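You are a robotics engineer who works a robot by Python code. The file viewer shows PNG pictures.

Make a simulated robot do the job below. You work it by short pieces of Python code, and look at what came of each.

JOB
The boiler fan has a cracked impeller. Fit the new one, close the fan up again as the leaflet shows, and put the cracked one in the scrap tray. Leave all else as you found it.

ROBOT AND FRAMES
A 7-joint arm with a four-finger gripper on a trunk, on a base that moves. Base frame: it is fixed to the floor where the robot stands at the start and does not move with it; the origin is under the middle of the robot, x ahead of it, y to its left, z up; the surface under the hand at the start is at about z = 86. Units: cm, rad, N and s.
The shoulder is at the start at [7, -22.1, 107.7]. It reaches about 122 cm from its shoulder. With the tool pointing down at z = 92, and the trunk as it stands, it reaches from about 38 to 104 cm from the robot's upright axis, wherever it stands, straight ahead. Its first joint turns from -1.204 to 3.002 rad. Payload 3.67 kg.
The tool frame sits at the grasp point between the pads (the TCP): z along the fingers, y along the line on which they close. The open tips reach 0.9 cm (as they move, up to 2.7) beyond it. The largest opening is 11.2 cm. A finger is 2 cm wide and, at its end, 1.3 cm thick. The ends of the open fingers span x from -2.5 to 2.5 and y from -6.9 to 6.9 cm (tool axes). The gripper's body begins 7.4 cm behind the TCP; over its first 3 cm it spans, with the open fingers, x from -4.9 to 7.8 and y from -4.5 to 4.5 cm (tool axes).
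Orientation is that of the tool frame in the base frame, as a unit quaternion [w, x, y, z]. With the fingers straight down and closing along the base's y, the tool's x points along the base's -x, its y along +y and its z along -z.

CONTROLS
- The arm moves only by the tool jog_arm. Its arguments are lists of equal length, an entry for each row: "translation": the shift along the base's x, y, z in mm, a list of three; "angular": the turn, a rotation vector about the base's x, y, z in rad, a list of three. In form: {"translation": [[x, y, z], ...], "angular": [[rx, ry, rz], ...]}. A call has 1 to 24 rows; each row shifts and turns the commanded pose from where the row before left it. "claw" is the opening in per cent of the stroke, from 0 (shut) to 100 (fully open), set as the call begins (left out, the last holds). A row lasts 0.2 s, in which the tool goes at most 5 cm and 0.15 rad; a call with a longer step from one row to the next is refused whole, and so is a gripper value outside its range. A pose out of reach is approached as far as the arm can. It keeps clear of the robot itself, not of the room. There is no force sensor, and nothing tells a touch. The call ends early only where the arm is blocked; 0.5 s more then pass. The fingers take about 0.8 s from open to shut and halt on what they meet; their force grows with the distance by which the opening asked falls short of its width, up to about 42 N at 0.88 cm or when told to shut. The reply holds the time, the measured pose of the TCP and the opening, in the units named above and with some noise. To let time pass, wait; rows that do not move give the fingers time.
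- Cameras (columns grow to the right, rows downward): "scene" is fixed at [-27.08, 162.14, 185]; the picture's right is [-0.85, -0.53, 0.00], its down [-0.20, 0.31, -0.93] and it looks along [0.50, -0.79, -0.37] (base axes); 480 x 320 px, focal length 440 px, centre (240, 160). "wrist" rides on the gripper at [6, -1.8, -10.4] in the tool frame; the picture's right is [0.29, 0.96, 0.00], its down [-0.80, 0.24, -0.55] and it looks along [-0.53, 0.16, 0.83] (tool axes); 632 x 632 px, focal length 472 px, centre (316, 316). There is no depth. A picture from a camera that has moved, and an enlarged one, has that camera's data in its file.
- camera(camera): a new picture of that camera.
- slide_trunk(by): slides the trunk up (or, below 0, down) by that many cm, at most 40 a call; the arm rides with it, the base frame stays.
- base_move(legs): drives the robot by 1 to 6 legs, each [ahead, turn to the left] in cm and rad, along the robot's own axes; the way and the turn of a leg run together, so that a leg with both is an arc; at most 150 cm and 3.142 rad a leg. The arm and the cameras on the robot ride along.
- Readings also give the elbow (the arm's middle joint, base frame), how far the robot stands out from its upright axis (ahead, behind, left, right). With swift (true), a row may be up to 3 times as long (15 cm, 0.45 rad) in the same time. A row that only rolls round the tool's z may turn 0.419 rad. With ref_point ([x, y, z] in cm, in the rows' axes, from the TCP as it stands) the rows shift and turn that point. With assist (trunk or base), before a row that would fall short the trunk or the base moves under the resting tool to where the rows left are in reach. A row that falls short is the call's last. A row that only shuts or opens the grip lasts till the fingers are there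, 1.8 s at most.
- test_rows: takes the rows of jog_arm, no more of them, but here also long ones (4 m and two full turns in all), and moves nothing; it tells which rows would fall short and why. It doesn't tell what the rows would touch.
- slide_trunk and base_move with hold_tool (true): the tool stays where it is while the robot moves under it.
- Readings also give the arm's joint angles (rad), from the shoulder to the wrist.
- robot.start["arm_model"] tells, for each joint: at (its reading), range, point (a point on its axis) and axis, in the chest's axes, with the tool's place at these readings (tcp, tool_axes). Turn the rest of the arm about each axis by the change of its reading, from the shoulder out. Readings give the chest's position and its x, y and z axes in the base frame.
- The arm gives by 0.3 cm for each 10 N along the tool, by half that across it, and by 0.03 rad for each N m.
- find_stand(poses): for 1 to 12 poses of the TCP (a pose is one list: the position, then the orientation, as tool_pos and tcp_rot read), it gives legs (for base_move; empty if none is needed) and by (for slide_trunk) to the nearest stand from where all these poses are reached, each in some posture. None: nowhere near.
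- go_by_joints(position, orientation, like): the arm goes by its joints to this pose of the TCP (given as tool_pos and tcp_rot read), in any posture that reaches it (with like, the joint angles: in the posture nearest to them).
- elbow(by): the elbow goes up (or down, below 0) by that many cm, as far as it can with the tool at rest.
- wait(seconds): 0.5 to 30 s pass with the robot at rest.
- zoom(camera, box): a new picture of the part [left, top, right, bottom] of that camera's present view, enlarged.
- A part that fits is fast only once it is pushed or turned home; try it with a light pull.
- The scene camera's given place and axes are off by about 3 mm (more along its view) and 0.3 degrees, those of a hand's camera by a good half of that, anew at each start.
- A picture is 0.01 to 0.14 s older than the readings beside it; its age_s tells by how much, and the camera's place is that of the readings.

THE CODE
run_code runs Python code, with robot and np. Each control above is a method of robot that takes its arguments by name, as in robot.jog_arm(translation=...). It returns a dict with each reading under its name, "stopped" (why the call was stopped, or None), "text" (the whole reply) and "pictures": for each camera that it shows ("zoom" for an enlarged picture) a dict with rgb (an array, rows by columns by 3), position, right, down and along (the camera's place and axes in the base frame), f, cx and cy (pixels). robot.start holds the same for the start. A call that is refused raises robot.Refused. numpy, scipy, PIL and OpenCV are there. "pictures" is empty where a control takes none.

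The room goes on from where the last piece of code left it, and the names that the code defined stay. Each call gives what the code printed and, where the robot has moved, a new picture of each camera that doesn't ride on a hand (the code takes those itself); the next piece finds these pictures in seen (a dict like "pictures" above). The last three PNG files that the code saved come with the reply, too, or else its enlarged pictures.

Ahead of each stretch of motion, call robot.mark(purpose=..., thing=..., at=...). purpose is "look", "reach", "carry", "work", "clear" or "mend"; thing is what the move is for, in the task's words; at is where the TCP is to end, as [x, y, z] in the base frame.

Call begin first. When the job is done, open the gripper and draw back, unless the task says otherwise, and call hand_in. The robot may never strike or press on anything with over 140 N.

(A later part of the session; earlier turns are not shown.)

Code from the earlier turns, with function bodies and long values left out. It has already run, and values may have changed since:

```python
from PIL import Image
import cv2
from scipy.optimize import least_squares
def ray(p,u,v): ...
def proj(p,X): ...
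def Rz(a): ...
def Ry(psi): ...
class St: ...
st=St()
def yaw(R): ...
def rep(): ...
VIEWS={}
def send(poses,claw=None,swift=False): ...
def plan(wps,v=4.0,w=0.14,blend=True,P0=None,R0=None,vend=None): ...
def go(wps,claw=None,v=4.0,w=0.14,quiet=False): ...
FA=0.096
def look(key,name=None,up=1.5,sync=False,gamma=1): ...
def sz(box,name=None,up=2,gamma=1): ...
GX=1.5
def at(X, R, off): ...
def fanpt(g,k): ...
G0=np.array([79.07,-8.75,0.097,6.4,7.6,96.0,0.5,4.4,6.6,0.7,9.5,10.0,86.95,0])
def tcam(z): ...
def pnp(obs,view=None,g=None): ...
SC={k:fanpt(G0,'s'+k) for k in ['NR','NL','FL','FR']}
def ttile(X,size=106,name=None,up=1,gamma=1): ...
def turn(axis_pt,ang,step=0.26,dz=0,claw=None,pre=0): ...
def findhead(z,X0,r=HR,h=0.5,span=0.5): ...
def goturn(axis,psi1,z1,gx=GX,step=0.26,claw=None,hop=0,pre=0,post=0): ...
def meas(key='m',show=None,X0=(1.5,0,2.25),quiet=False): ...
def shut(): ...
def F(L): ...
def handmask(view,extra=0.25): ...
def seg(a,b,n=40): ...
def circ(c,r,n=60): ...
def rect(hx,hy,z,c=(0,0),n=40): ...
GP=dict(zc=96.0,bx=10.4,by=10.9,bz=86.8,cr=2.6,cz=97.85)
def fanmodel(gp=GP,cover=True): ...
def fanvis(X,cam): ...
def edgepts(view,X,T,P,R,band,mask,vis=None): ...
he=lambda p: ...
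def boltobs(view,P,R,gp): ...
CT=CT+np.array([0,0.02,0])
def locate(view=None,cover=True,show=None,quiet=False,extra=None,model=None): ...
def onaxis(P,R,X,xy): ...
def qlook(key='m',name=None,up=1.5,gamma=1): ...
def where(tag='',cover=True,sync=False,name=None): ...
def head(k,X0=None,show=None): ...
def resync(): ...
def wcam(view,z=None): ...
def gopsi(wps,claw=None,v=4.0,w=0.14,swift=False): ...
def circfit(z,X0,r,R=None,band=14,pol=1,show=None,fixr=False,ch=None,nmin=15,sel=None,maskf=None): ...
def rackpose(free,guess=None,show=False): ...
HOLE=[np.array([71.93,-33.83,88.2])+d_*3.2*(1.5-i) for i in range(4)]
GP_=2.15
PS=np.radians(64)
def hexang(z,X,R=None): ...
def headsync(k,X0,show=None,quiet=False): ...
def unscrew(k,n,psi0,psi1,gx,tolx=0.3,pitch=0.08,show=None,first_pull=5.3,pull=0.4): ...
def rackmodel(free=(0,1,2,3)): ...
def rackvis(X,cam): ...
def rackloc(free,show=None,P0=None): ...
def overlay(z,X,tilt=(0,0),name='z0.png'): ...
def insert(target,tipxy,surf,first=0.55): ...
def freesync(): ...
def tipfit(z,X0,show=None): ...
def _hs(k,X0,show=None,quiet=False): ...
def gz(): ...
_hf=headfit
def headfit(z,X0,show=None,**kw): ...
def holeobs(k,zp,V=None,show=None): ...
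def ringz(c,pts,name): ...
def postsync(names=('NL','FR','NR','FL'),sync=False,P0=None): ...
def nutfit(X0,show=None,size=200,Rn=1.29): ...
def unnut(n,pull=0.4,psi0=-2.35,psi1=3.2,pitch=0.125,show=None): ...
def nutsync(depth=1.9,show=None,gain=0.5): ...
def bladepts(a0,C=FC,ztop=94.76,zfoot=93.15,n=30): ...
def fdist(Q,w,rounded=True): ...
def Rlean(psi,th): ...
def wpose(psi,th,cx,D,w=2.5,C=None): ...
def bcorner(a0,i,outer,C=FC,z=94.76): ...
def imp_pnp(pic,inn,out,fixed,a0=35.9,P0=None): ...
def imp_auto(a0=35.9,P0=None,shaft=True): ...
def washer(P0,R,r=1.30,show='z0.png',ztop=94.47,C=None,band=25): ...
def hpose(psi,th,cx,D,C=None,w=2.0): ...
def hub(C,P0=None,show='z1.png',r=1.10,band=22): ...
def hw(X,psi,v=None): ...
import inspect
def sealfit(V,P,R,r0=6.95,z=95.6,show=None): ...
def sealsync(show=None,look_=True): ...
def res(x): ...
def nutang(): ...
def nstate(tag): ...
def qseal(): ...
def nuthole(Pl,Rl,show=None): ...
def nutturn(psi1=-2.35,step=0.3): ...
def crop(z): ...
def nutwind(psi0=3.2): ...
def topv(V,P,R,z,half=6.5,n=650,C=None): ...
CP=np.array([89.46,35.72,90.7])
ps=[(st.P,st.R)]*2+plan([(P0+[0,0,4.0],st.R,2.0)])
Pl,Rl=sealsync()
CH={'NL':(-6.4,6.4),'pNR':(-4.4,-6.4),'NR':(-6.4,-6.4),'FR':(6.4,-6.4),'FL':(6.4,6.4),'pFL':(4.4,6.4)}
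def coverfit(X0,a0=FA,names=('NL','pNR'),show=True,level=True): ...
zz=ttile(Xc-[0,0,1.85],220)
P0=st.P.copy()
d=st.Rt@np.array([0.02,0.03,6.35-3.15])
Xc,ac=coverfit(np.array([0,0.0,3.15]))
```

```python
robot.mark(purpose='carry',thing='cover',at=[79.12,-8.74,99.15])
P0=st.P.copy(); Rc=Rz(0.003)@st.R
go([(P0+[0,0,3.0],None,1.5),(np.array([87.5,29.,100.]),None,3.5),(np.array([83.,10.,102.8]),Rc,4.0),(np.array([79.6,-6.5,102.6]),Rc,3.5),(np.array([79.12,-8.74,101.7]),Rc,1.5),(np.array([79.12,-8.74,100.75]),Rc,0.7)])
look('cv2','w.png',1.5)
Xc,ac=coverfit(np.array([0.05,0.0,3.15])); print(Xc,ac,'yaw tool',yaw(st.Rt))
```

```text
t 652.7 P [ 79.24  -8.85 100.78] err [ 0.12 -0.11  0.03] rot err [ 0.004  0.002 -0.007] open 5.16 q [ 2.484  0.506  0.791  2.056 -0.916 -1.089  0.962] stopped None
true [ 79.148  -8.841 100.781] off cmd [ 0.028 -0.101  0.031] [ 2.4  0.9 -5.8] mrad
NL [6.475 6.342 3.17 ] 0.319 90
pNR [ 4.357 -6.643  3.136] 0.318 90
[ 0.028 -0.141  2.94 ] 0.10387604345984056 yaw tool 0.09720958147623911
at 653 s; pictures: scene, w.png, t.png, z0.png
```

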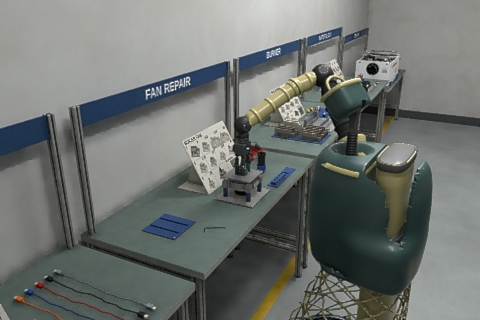

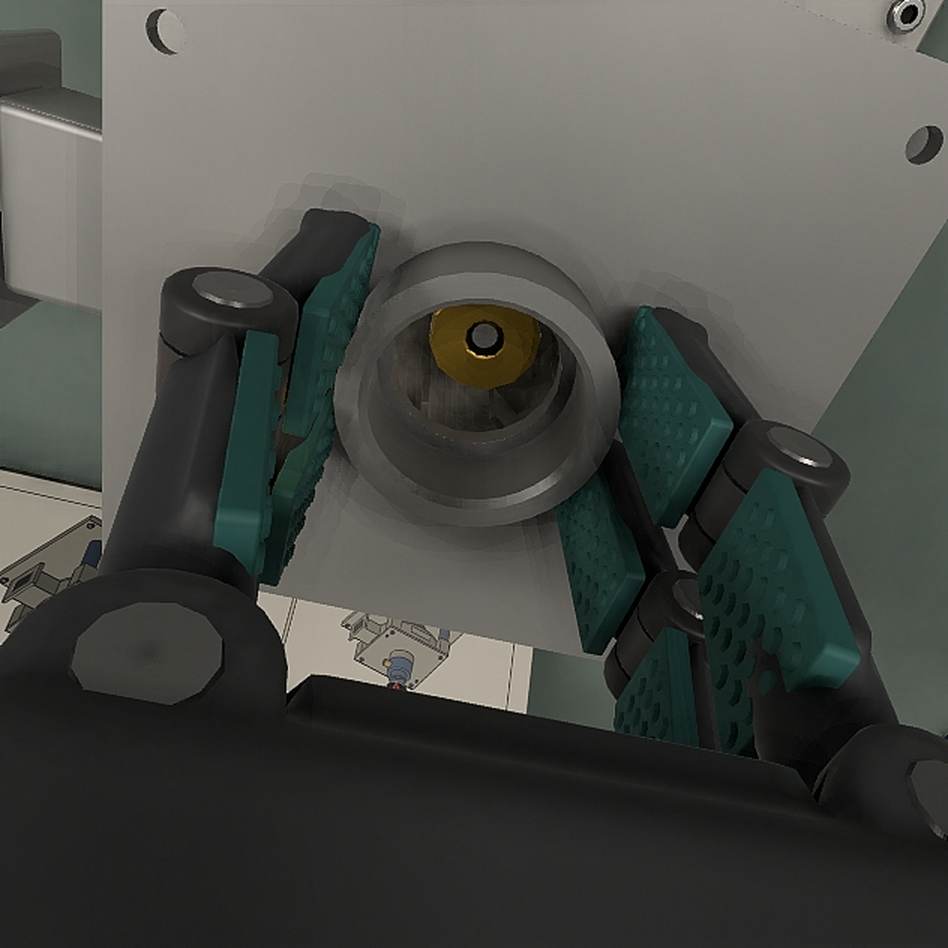

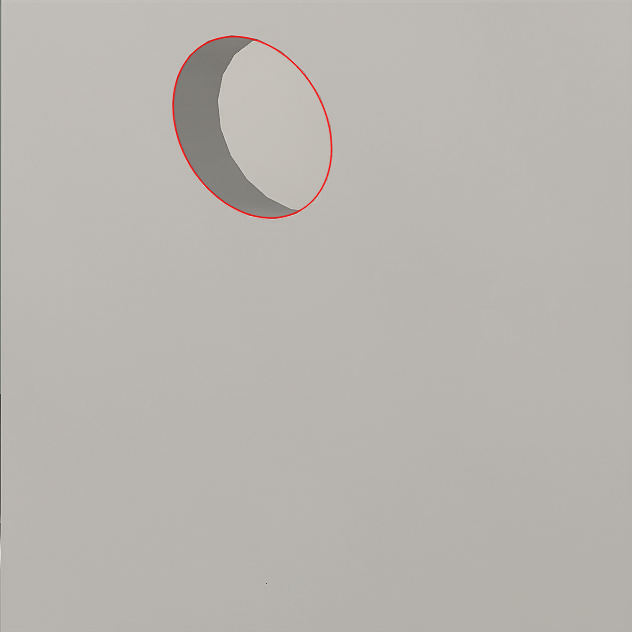

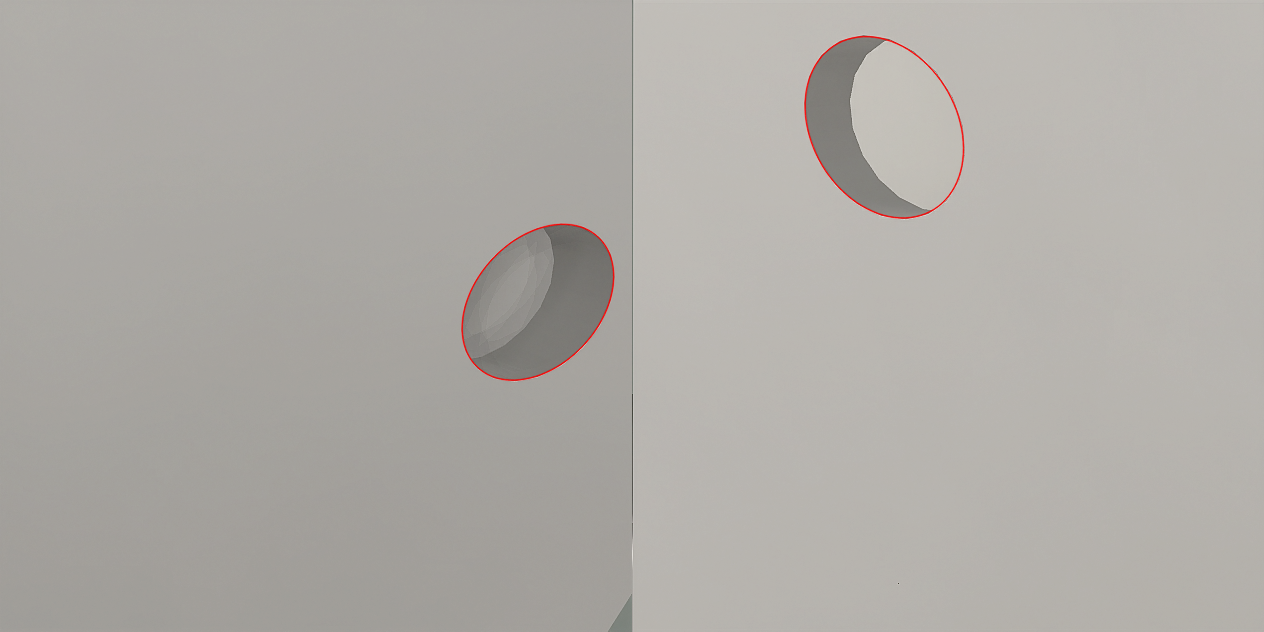

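```python
def fanpose(V):
    P0=V['P']; R=V['R']; Xs=(np.array([79.085,-8.735,95.75])-P0)@R
    up=dict(V); box=None
    c=tcam(V); u,v=proj(c,Xs); x0,y0=int(u)-40,int(v)-40
    im=np.array(Image.fromarray(V['rgb'][y0:y0+80,x0:x0+80]).resize((480,480),Image.BICUBIC))
    q=dict(V); q['rgb']=im; q['f']=V['f']*6; q['cx']=(V['cx']-x0)*6; q['cy']=(V['cy']-y0)*6
    q['raw']=dict(V['raw'],f=V['raw']['f']*6,cx=(V['raw']['cx']-x0)*6,cy=(V['raw']['cy']-y0)*6)
    X,r_,n=circfit(q,Xs,0.3,R=R,pol=-1,band=30); 
    ob=[(V,np.array([79.085,-8.735,95.75]),*proj(c,X),0.25)]
    for b,uv in boltobs(V,P0,R,GP): ob.append((V,np.r_[fanpt(G0,'b'+b)[:2],86.95],uv[0],uv[1],0.35)); print(b,uv)
    print('shaft',proj(c,X),r_,n)
    return pnp(ob,V)
def holes_base(V,X0):
    out={}
    for k in ('NL','pNR'):
        X,r_,n=circfit(V,X0[k],0.32,R=V['R'],band=6,pol=1); out[k]=X; print(k,X,r_,n)
    return out
X0={'NL':np.array([6.475,6.342,3.15]),'pNR':np.array([4.357,-6.643,3.15])}
h1=holes_base(VIEWS['cov2'],X0); h2=holes_base(VIEWS['cv2'],X0)
Pa,Ra=fanpose(VIEWS['cov1']); Pb,Rb=fanpose(VIEWS['cv2'])
print(yaw(Ra),yaw(Rb))
for k in h1: print(k,'seated',Pa+Ra@h1[k],'now',Pb+Rb@h2[k], 'diff',Pa+Ra@h1[k]-(Pb+Rb@h2[k]))
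print(SC)
```

```text
NL [6.384 6.426 3.149] 0.31500068659612795 66
pNR [ 4.366 -6.658  3.15 ] 0.26869811523294007 61
NL [6.476 6.332 3.15 ] 0.31597251590719394 67
pNR [ 4.358 -6.644  3.15 ] 0.3168375209156497 49
shaft [316.761 243.677] 0.3015353978220889 79
pnp [79.086 -8.685 99.142] sd [0.061 0.026 0.142] off cmd [-0.034  0.055 -1.608] res 0.0
shaft [323.154 224.039] 0.29981058227710966 74
pnp [ 79.167  -8.922 100.777] sd [0.055 0.027 0.143] off cmd [ 0.047 -0.182  0.027] res 0.0
0.09785229249769564 0.09720974506191507
NL seated [72.104 -2.928 95.969] now [72.105 -3.241 97.647] diff [-0.001  0.313 -1.678]
pNR seated [ 75.391 -15.752  96.025] now [ 75.471 -15.951  97.613] diff [-0.08   0.199 -1.588]
{'NR': array([ 73.32, -15.74,  96.25]), 'NL': array([72.08, -3.  , 96.25]), 'FL': array([84.82, -1.76, 96.25]), 'FR': array([ 86.06, -14.5 ,  96.25])}
at 653 s; pictures: none, as the robot has not moved
```

```python
P0=st.P.copy(); Rc=Rz(-0.008)@st.R; e=np.array([-0.05,0.14,0])
go([(P0+e+[0,0,-0.25],Rc,0.3),(P0+e+[0,0,-0.95],Rc,0.3)])
V=look('cv3','w.png',1.5); Pb,Rb=fanpose(V); print(yaw(Rb),st.r['chest axes'])
Xc,ac=coverfit(np.array([0.05,0.0,3.15]))
```

```text
t 654.2 P [79.17 -8.61 99.87] err [ 0.1  -0.01  0.07] rot err [ 0.004  0.002 -0.005] open 5.16 q [ 2.47   0.503  0.789  2.061 -0.93  -1.075  0.981] stopped None
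true [79.143 -8.684 99.644] off cmd [ 0.073 -0.084 -0.156] [ 3.5  2.5 -7. ] mrad
shaft [319.176 234.708] 0.2996851723316405 80
pnp [79.204 -8.756 99.651] sd [0.059 0.026 0.142] off cmd [ 0.134 -0.156 -0.149] res 0.0
0.08797731780929498 [[1.0, -0.0069, -0.0003], [0.0069, 1.0, 0.0004], [0.0003, -0.0004, 1.0]]
NL [6.475 6.353 3.187] 0.319 90
pNR [ 4.358 -6.641  3.135] 0.319 90
at 654 s; pictures: scene, w.png, t.png, z0.png
```

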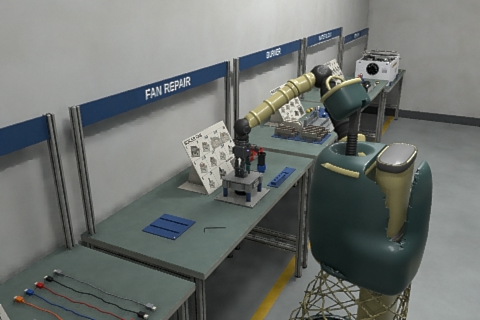

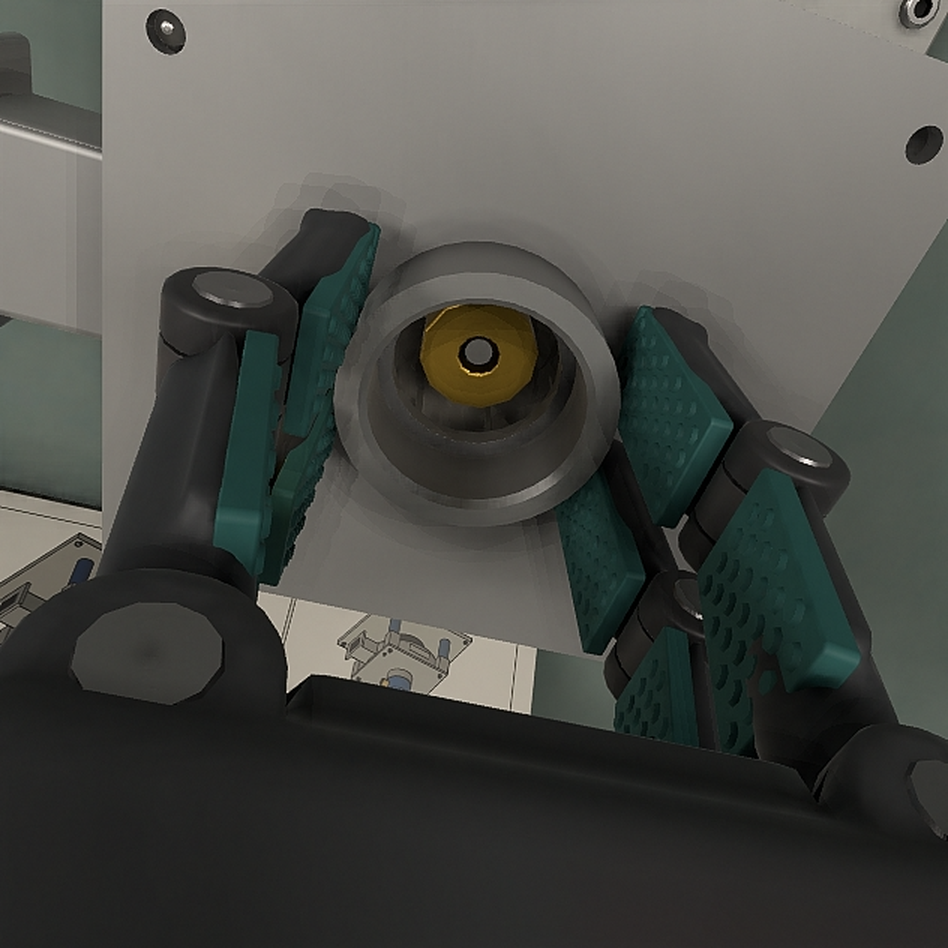

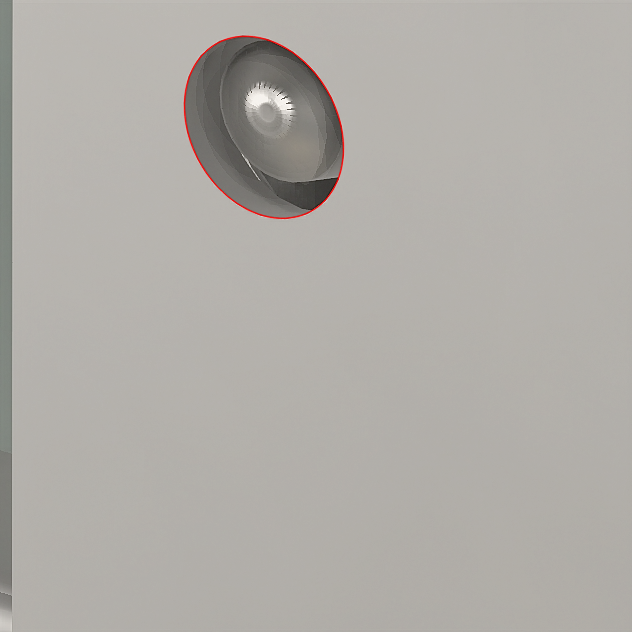

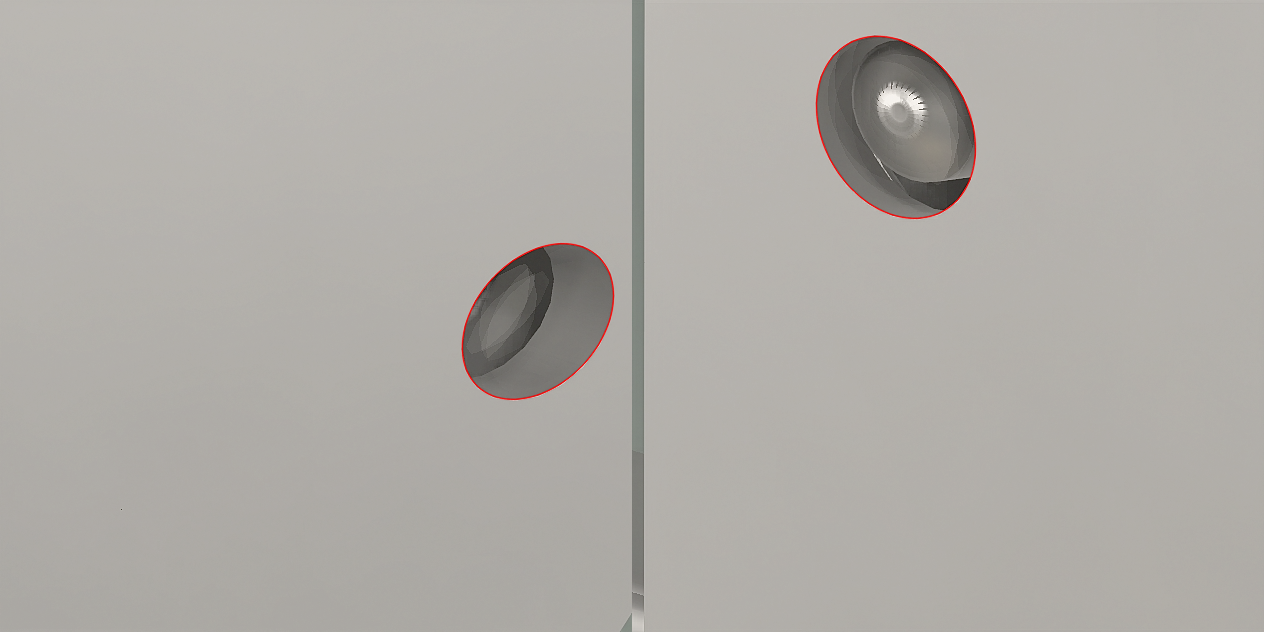

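```python
P0=st.P.copy()
go([(P0+[-0.05,0,-0.68],None,0.25)])
V=look('cv4','w.png',1.5); Pb,Rb=fanpose(V); print(yaw(Rb),st.r['chest axes'])
Xc,ac=coverfit(np.array([0.05,0.0,3.15]))
Image.fromarray(np.hstack([VIEWS['cov1']['rgb'],VIEWS['cv4']['rgb']])).save('w.png')
sz([222,166,266,200],'s.png',2)
```

```text
t 655.2 P [79.04 -8.65 99.29] err [ 0.02 -0.05  0.17] rot err [ 0.002  0.    -0.005] open 5.16 q [ 2.466  0.499  0.784  2.066 -0.937 -1.066  0.984] stopped None
true [79.11  -8.764 99.191] off cmd [ 0.09  -0.164  0.071] [-0.4  1.4 -5.4] mrad
shaft [318.709 243.59 ] 0.3005709110183386 81
pnp [79.097 -8.764 99.188] sd [0.061 0.027 0.142] off cmd [ 0.077 -0.164  0.068] res 0.0
0.08962588119445185 [[1.0, -0.007, -0.0001], [0.007, 1.0, 0.0004], [0.0001, -0.0004, 1.0]]
NL [6.474 6.338 3.158] 0.318 90
pNR [ 4.354 -6.653  3.158] 0.321 67
at 655 s; pictures: scene, z0.png, w.png, s.png
```

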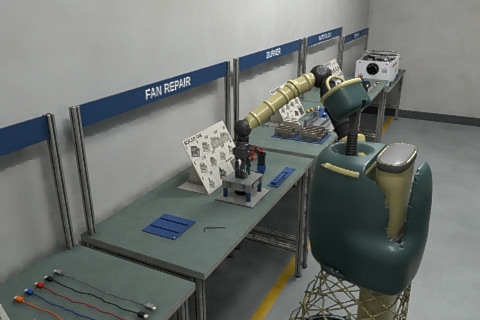

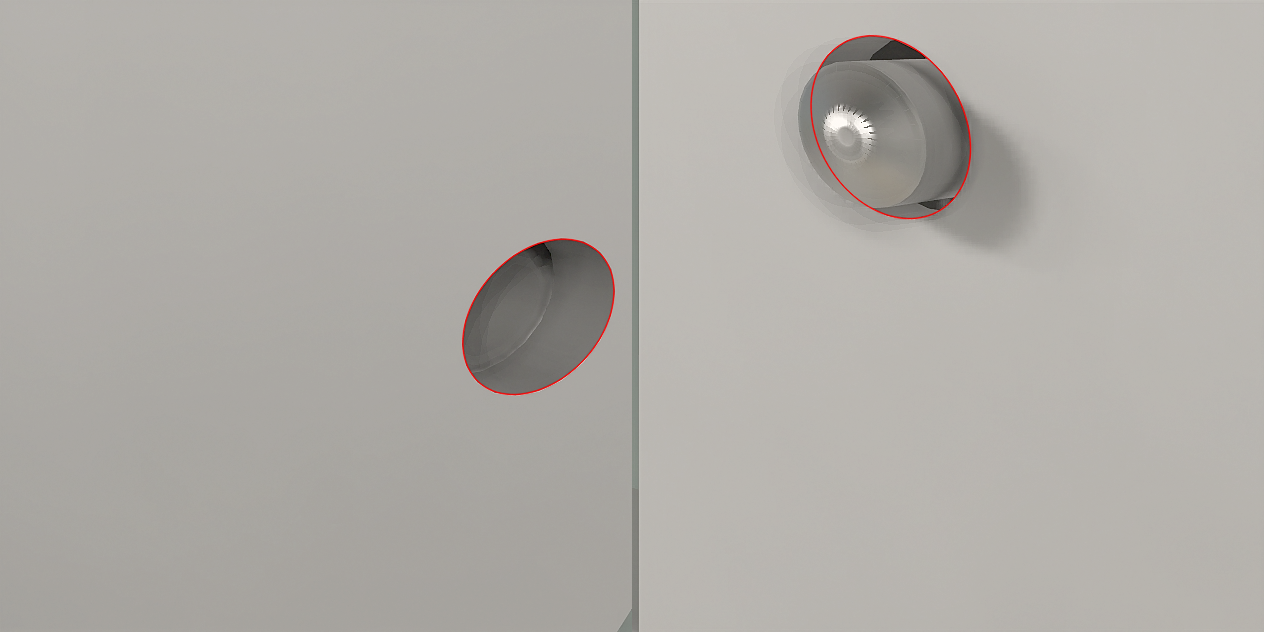

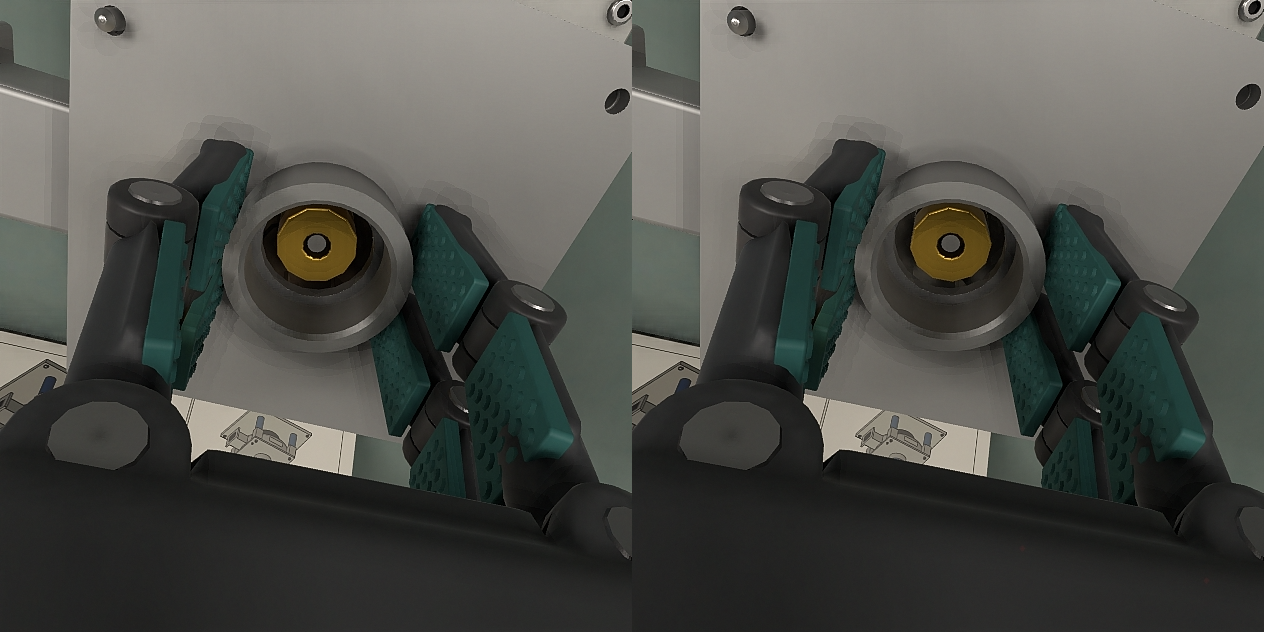

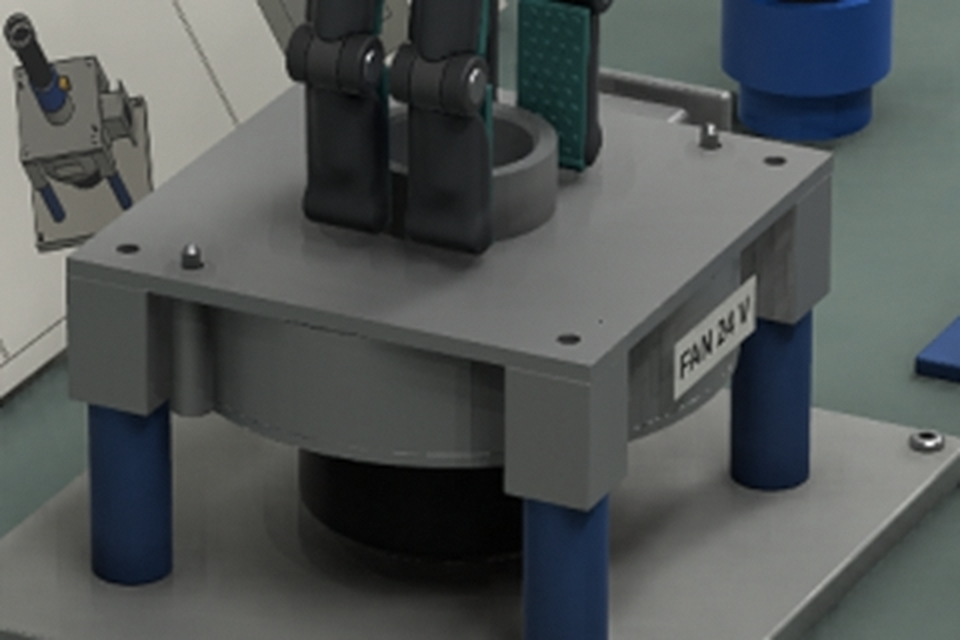

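```python
print(HOLE,GX,GP_,PS,FA,G0,CT)
for k in VIEWS:
    if k[0] in 'rs' and k[1:].isdigit(): print(k,np.round(VIEWS[k]['P'],2),round(yaw(VIEWS[k]['R']),2),VIEWS[k]['open'])
```

```text
[array([ 71.47 , -29.052,  88.2  ]), array([ 71.777, -32.237,  88.2  ]), array([ 72.083, -35.423,  88.2  ]), array([ 72.39 , -38.608,  88.2  ])] 1.5 2.15 1.117010721276371 0.096 [79.07  -8.75   0.097  6.4    7.6   96.     0.5    4.4    6.6    0.7    9.5   10.    86.95   0.   ] [  6.187  -1.889 -10.534]
s0 [ 86.41 -16.17 101.32] -1.48 1.78
s1 [ 86.07 -15.95  98.85] -1.47 1.78
s2 [ 86.23 -15.99  98.91] -1.48 0.83
s3 [ 86.94 -15.71  98.95] -0.98 0.83
s4 [ 84.47 -14.42  98.96] 3.13 0.83
s5 [ 84.2  -14.57  98.91] 3.13 1.8
s6 [ 84.68 -15.38  98.88] -2.5 1.8
r0 [ 73.51 -38.49  92.63] 0.1 0.81
r1 [ 73.91 -38.33  91.92] 0.1 0.81
r2 [ 73.9  -38.45  90.91] 0.1 0.81
r3 [ 73.84 -38.39  93.16] 0.1 1.76
r4 [ 71.84 -33.16  92.68] -1.47 0.81
r5 [ 71.84 -33.16  90.95] -1.47 0.81
r6 [ 71.83 -33.32  93.35] -1.47 1.8
r7 [ 74.05 -31.86  92.37] 0.1 0.8
r8 [ 73.83 -32.08  90.87] 0.1 0.8
r9 [ 73.81 -32.12  93.48] 0.1 1.79
r10 [ 72.95 -28.78  92.58] 0.1 0.79
r11 [ 72.75 -28.99  91.56] 0.1 0.79
r12 [ 72.89 -28.83  91.03] 0.09 0.79
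r13 [ 72.89 -28.92  93.59] 0.1 1.82
at 655 s; pictures: none, as the robot has not moved
```

```python
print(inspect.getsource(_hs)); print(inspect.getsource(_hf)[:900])
ims=[VIEWS[k]['rgb'] for k in ('r10','r12','r13','r7')]
Image.fromarray(np.vstack([np.hstack(ims[:2]),np.hstack(ims[2:])])).save('z1.png')
sz([262,160,302,195],'s.png',2)
```

```text
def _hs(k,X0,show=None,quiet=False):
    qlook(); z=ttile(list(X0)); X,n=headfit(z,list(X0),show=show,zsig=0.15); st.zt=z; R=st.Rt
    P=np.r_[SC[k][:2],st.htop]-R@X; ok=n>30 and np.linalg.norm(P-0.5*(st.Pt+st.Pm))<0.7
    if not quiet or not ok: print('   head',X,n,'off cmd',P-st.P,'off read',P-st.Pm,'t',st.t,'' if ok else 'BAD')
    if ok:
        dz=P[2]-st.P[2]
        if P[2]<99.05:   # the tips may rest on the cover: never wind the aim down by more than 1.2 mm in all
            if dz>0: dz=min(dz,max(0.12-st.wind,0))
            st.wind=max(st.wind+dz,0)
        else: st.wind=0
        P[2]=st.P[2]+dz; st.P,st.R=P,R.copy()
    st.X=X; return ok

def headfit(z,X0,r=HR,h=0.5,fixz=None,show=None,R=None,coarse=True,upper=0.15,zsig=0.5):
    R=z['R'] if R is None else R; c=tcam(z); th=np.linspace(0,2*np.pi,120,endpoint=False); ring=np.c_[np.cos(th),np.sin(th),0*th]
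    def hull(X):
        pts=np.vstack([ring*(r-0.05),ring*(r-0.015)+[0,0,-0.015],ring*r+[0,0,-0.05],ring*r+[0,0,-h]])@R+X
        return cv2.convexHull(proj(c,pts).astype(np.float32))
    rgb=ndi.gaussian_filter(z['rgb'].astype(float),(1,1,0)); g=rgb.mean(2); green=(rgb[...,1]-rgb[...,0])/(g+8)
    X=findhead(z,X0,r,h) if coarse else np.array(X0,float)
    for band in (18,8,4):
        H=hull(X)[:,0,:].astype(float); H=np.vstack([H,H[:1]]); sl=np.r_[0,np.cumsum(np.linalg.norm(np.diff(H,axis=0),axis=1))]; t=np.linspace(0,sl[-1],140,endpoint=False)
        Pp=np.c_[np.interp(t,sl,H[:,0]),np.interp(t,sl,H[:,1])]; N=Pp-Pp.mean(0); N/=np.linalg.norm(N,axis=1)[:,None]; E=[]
at 655 s; pictures: z1.png, s.png
```

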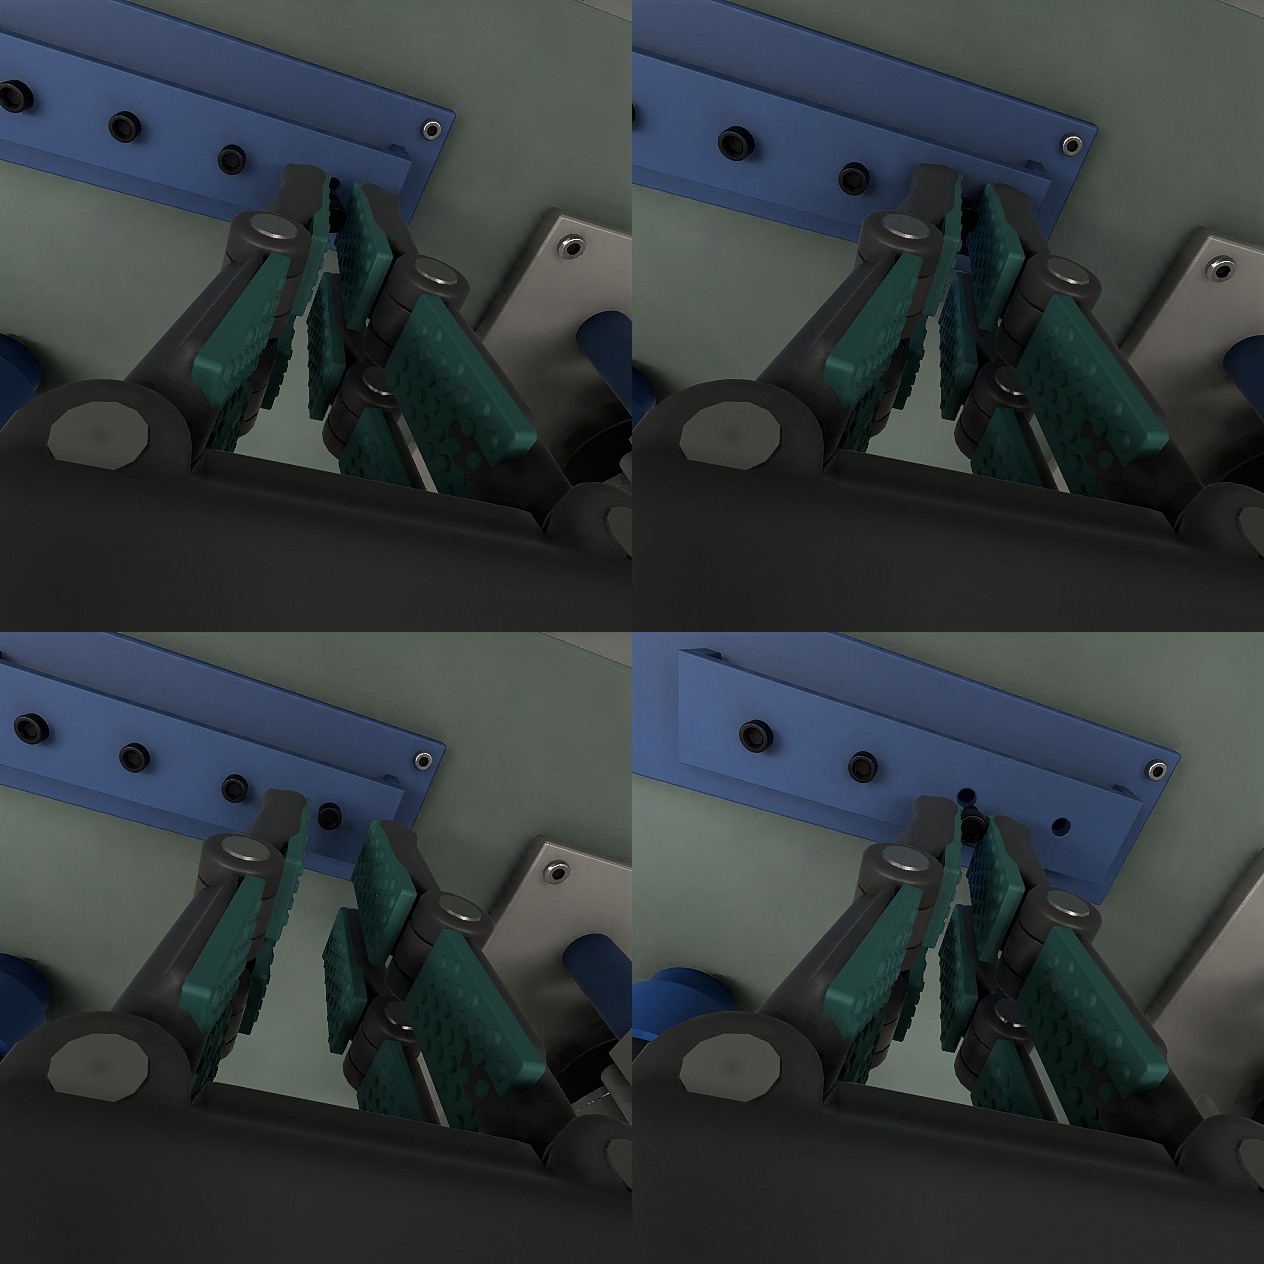

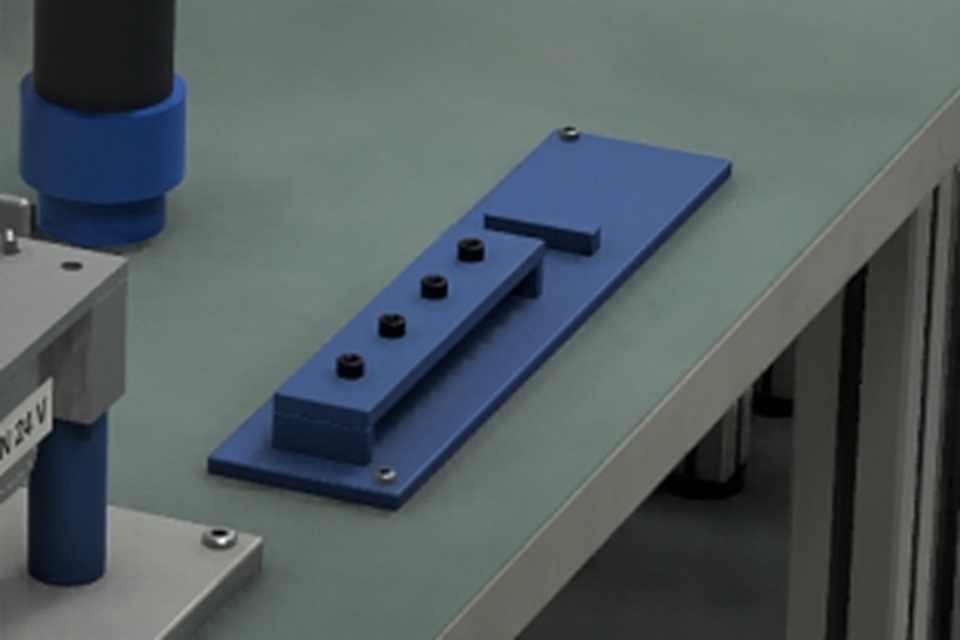

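```python
robot.mark(purpose='clear',thing='cover',at=[79.05,-8.7,102.0])
P0=st.P.copy()
send([(st.P,st.R)]*2+plan([(P0+[0,0,3.0],st.R,1.5)]),57)
where('cover'); VIEWS['covon']=st.view
st.P=0.5*(st.P+np.r_[st.Pl[:2],st.Pm[2]]); st.R=st.Rt.copy(); st.psi=yaw(st.R)
GI=2.0
T=at(HOLE[0]+[0,0,0.5],Ry(FA),[GI,0,2.43])
robot.mark(purpose='reach',thing='socket screw',at=list(np.round(T,1)))
gopsi([(np.array([77.5,-17.,102.0]),FA,3.5),(T+[0.3,2.0,8.5],FA,3.5),(T+[0,0,4.5],FA,3.0),(T+[0,0,1.6],FA,1.5)],claw=16); rep()
look('k0','w.png',1.5); Pl,Rl=rackloc(())
Xe=(HOLE[0]+[0,0,0.5]-Pl)@Rl; zz=ttile(Xe); X,n=headfit(zz,list(Xe),show='z0.png',zsig=0.05); print(Xe,X,n)
```

```text
cover    true [ 79.162  -8.666 101.868] off [ 0.142 -0.066 -0.252] [ 3.  1. -6.] read off [ 0.06  0.07 -0.07] open 6.39 chest z 107.6
t 659.5 P [ 73.4  -28.84  92.74] err [-0.061  0.02   0.01 ] rot err [ 0.002  0.002 -0.006] open 1.76 q [ 2.594  0.897  0.504  2.253 -1.196 -1.117  0.846] stopped None
true [ 73.449 -28.715  92.647] off cmd [-0.012  0.146 -0.083] [ 0.3  2.4 -5.9] mrad
loc [ 73.462 -28.844  92.665] sd [0.008 0.015 0.031] vs read [ 0.013 -0.13   0.019] [-0.3  0.5 -0.5] n 95 inl 75
[ 1.991 -0.03   3.971] [1.979 0.036 4.142] 73
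at 659 s; pictures: scene, w.png, z0.png
```

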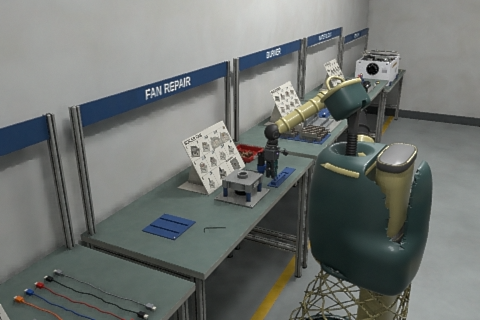

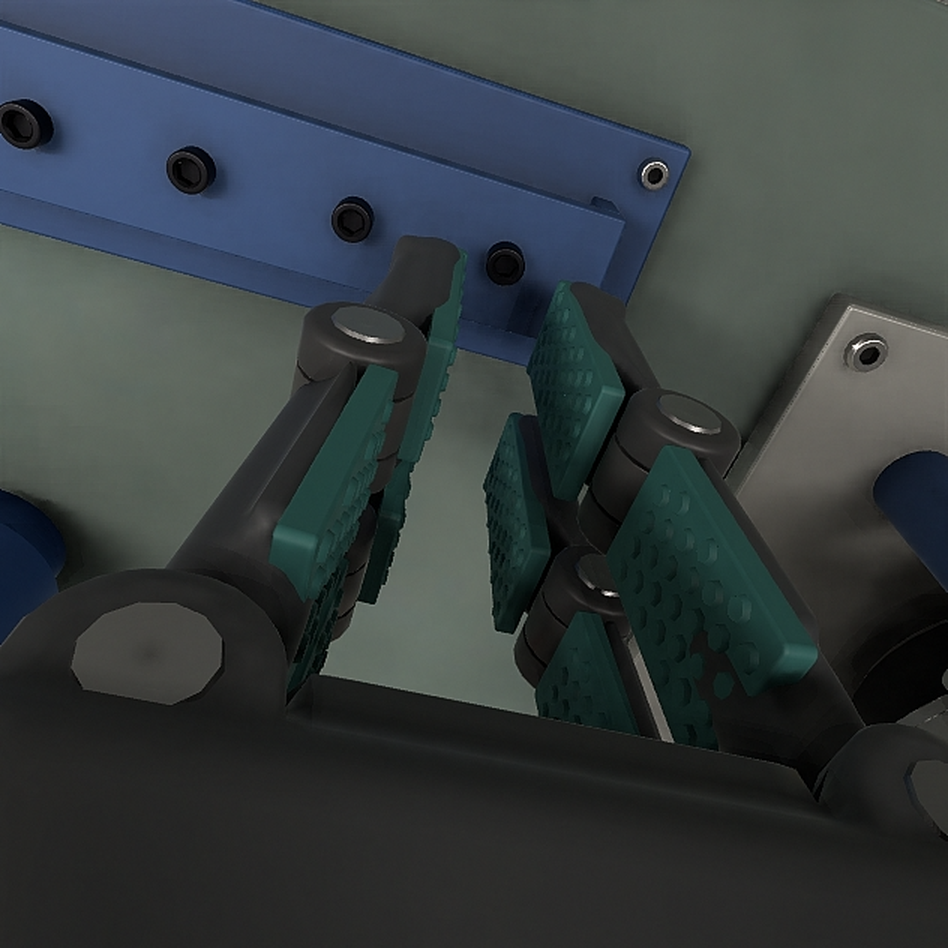

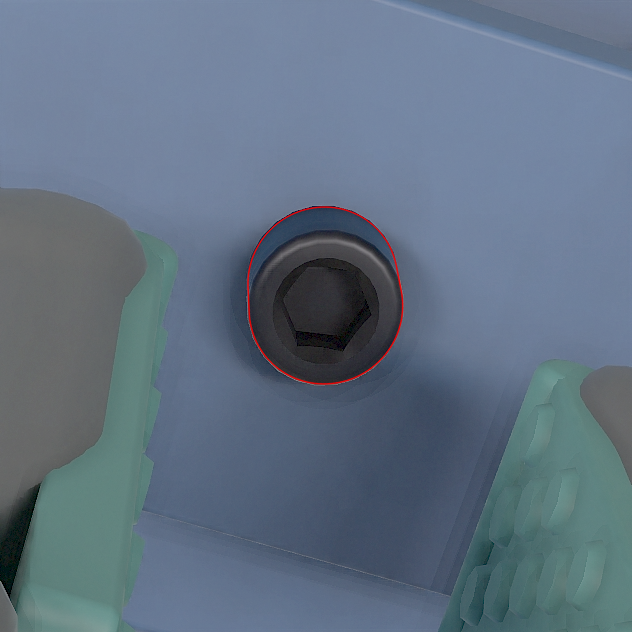

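```python
def grabscrew(i,gx,Xh,free):
    d=st.Rt@(np.array(Xh)-[gx,0,2.43]); P0=st.P.copy()
    go([(P0+d*[0.8,0.8,1],None,0.6)],quiet=True)
    qlook(); Pl,Rl=rackloc(free); Xe=(HOLE[i]+[0,0,0.5]-Pl)@Rl; zz=ttile(Xe); X,n=headfit(zz,list(Xe),show='z0.png',zsig=0.05); print('open',Xe,X,n,'read',st.Pm)
    return Xe,X
Xe,X=grabscrew(0,GI,[2.0,0.02,4.03],())
if abs(X[1])<0.2 and abs(X[0]-GI)<0.2 and Xe[2]<2.56:
    shut(); print(st.open); qlook(); zz=ttile([GI,0,2.7],90,'z1.png',1,0.5)
```

```text
loc [ 73.341 -28.864  91.147] sd [0.007 0.014 0.027] vs read [ 0.06  -0.044  0.161] [-0.3  0.3  0.2] n 81 inl 63
open [ 1.87  -0.021  2.455] [1.857 0.038 2.582] 64 read [ 73.29 -28.79  91.18]
0.81
at 661 s; pictures: scene, z0.png, z1.png
```

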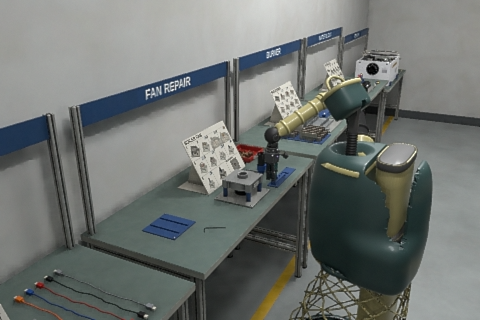

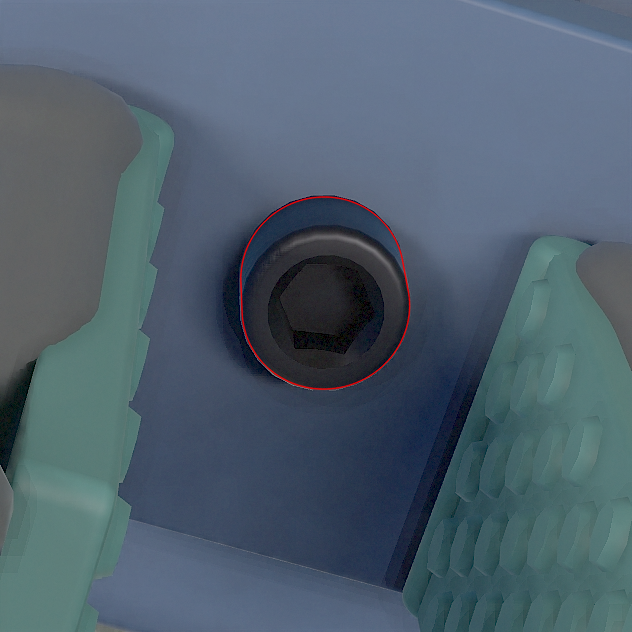

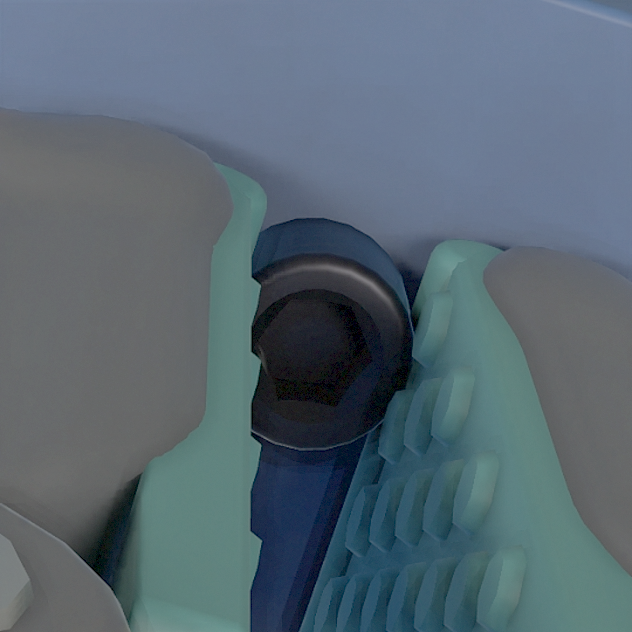

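```python
XS=np.array([1.89,0,2.46]); k='FR'; PS0=3.1
T=at(np.r_[SC[k][:2],96.0+1.5],Ry(PS0),XS)   # tip at the cover's top
robot.mark(purpose='carry',thing='socket screw',at=list(np.round(T-[0,0,0.64],1)))
P0=st.P.copy()
gopsi([(P0+[0,0,1.8],FA,0.8),(P0+[1.0,1.5,7.5],0.7,3.0),(np.array([78.5,-22.,102.0]),1.7,3.0),(T+[-0.5,-1.0,2.2],2.9,3.0),(T+[0,0,1.4],PS0,1.2),(T+[0,0,0.6],PS0,0.6)],w=0.22); rep()
where('hover',name='w.png'); zz=ttile([XS[0],0,3.6],106,'z1.png',1.5,0.6)
```

```text
t 665.4 P [ 84.01 -14.34 100.55] err [-0.161  0.082 -0.01 ] rot err [-0.002  0.002 -0.002] open 0.81 q [ 2.203  0.724  1.089  1.965 -1.154 -1.377 -2.021] stopped None
hover    true [ 84.243 -14.579 100.427] off [ 0.071 -0.158 -0.133] [ 1. -0. -1.] read off [-0.161  0.082 -0.01 ] open 0.81 chest z 107.9
at 665 s; pictures: scene, w.png, z1.png
```

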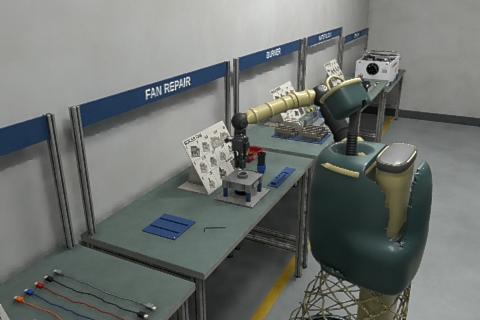

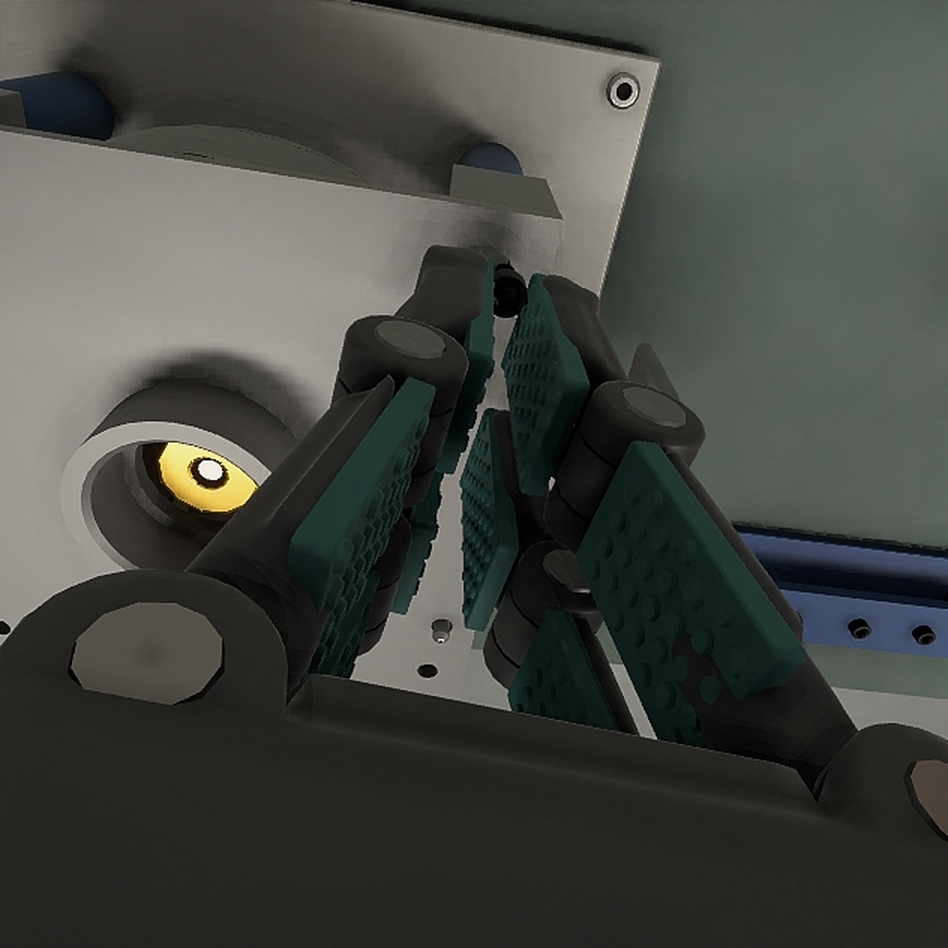

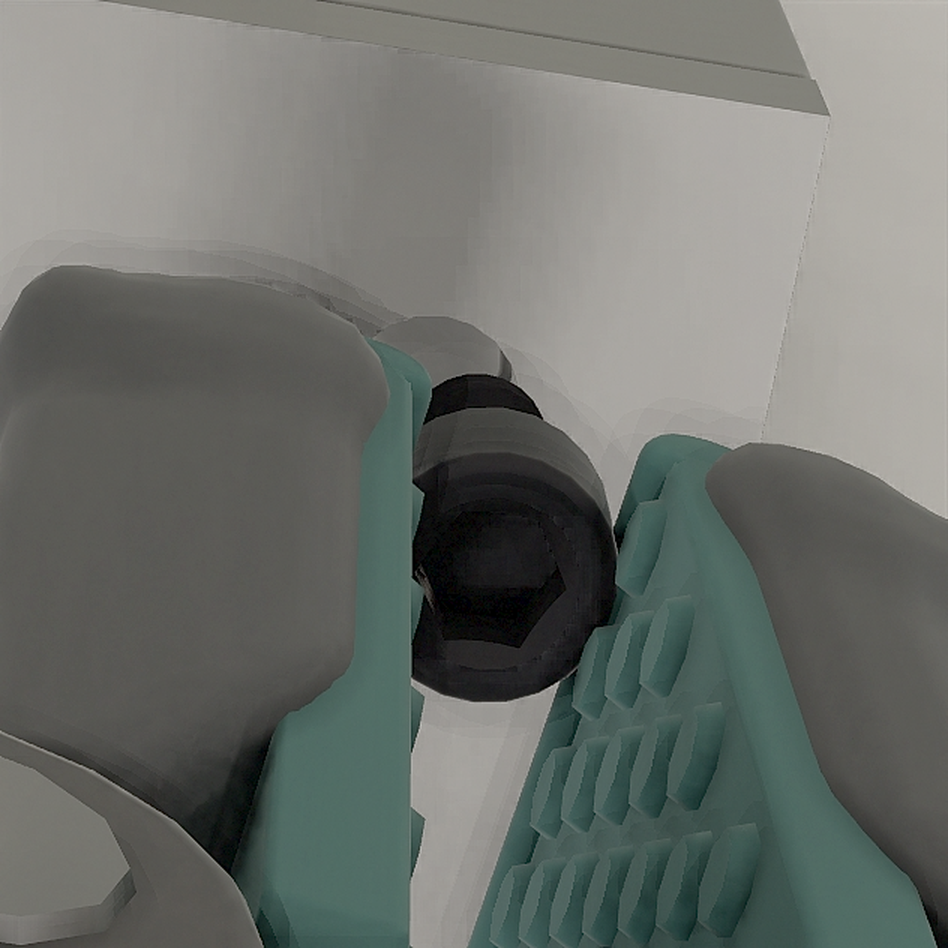

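```python
def arcfit(z,pts,zt,r,X0):
    c=tcam(z); R=z['R']; nz=R[2]; X0=np.r_[X0[:2],zt]; Q=[]
    for u,v in pts:
        o,d=ray(c,u,v); q=o+d*((X0-o)@nz)/(d@nz)-X0; Q.append([q@R[0],q@R[1]])
    Q=np.array(Q); s=least_squares(lambda x:np.linalg.norm(Q-x,axis=1)-r,[0,0]); return X0+s.x[0]*R[0]+s.x[1]*R[1],round(np.abs(s.fun).max(),3)
def arcshow(z,circs,name,box=None,gamma=0.6,up=2):
    im=(255*(z['rgb']/255.)**gamma).astype(np.uint8).copy(); th=np.linspace(0,2*np.pi,72); R=z['R']
    for (X,r),col in zip(circs,[(255,0,0),(255,255,0),(0,128,255),(255,0,255)]):
        cv2.polylines(im,[np.round((proj(tcam(z),X+r*np.c_[np.cos(th),np.sin(th),0*th]@R)-.5)*16).astype(np.int32)],True,col,1,cv2.LINE_AA,4)
    if box: im=im[box[1]:box[3],box[0]:box[2]]
    Image.fromarray(im).resize((im.shape[1]*up,im.shape[0]*up),Image.LANCZOS).save(name)
hp=[(380,332),(400,321),(438,316),(470,323),(497,343),(510,365),(512,378)]; sp=[(433,396),(455,379),(483,374),(510,381),(532,400),(543,420)]
for zh in (4.45,4.55,4.65): print('hole',arcfit(zz,hp,zh,0.319,[1.9,-0.1]))
Xhole=arcfit(zz,hp,4.55,0.319,[1.9,-0.1])[0]; Xtip,e_=arcfit(zz,sp,3.92,0.25,[1.9,0]); print('tip',Xtip,e_)
print('by locate',(np.r_[SC[k][:2],96.0]-st.Pl)@st.Rl, st.Pt, st.Pm)
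arcshow(zz,[(Xhole,0.319),(Xtip,0.25),(XS,0.404)],'z0.png',[300,270,680,720])
```

```text
hole (array([ 1.821, -0.117,  4.45 ]), np.float64(0.009))
hole (array([ 1.795, -0.105,  4.55 ]), np.float64(0.009))
hole (array([ 1.768, -0.094,  4.65 ]), np.float64(0.009))
tip [1.883 0.027 3.92 ] 0.011
by locate [ 1.811 -0.152  4.428] [ 83.96  -14.481 100.529] [ 84.01 -14.34 100.55]
at 665 s; pictures: z0.png
```

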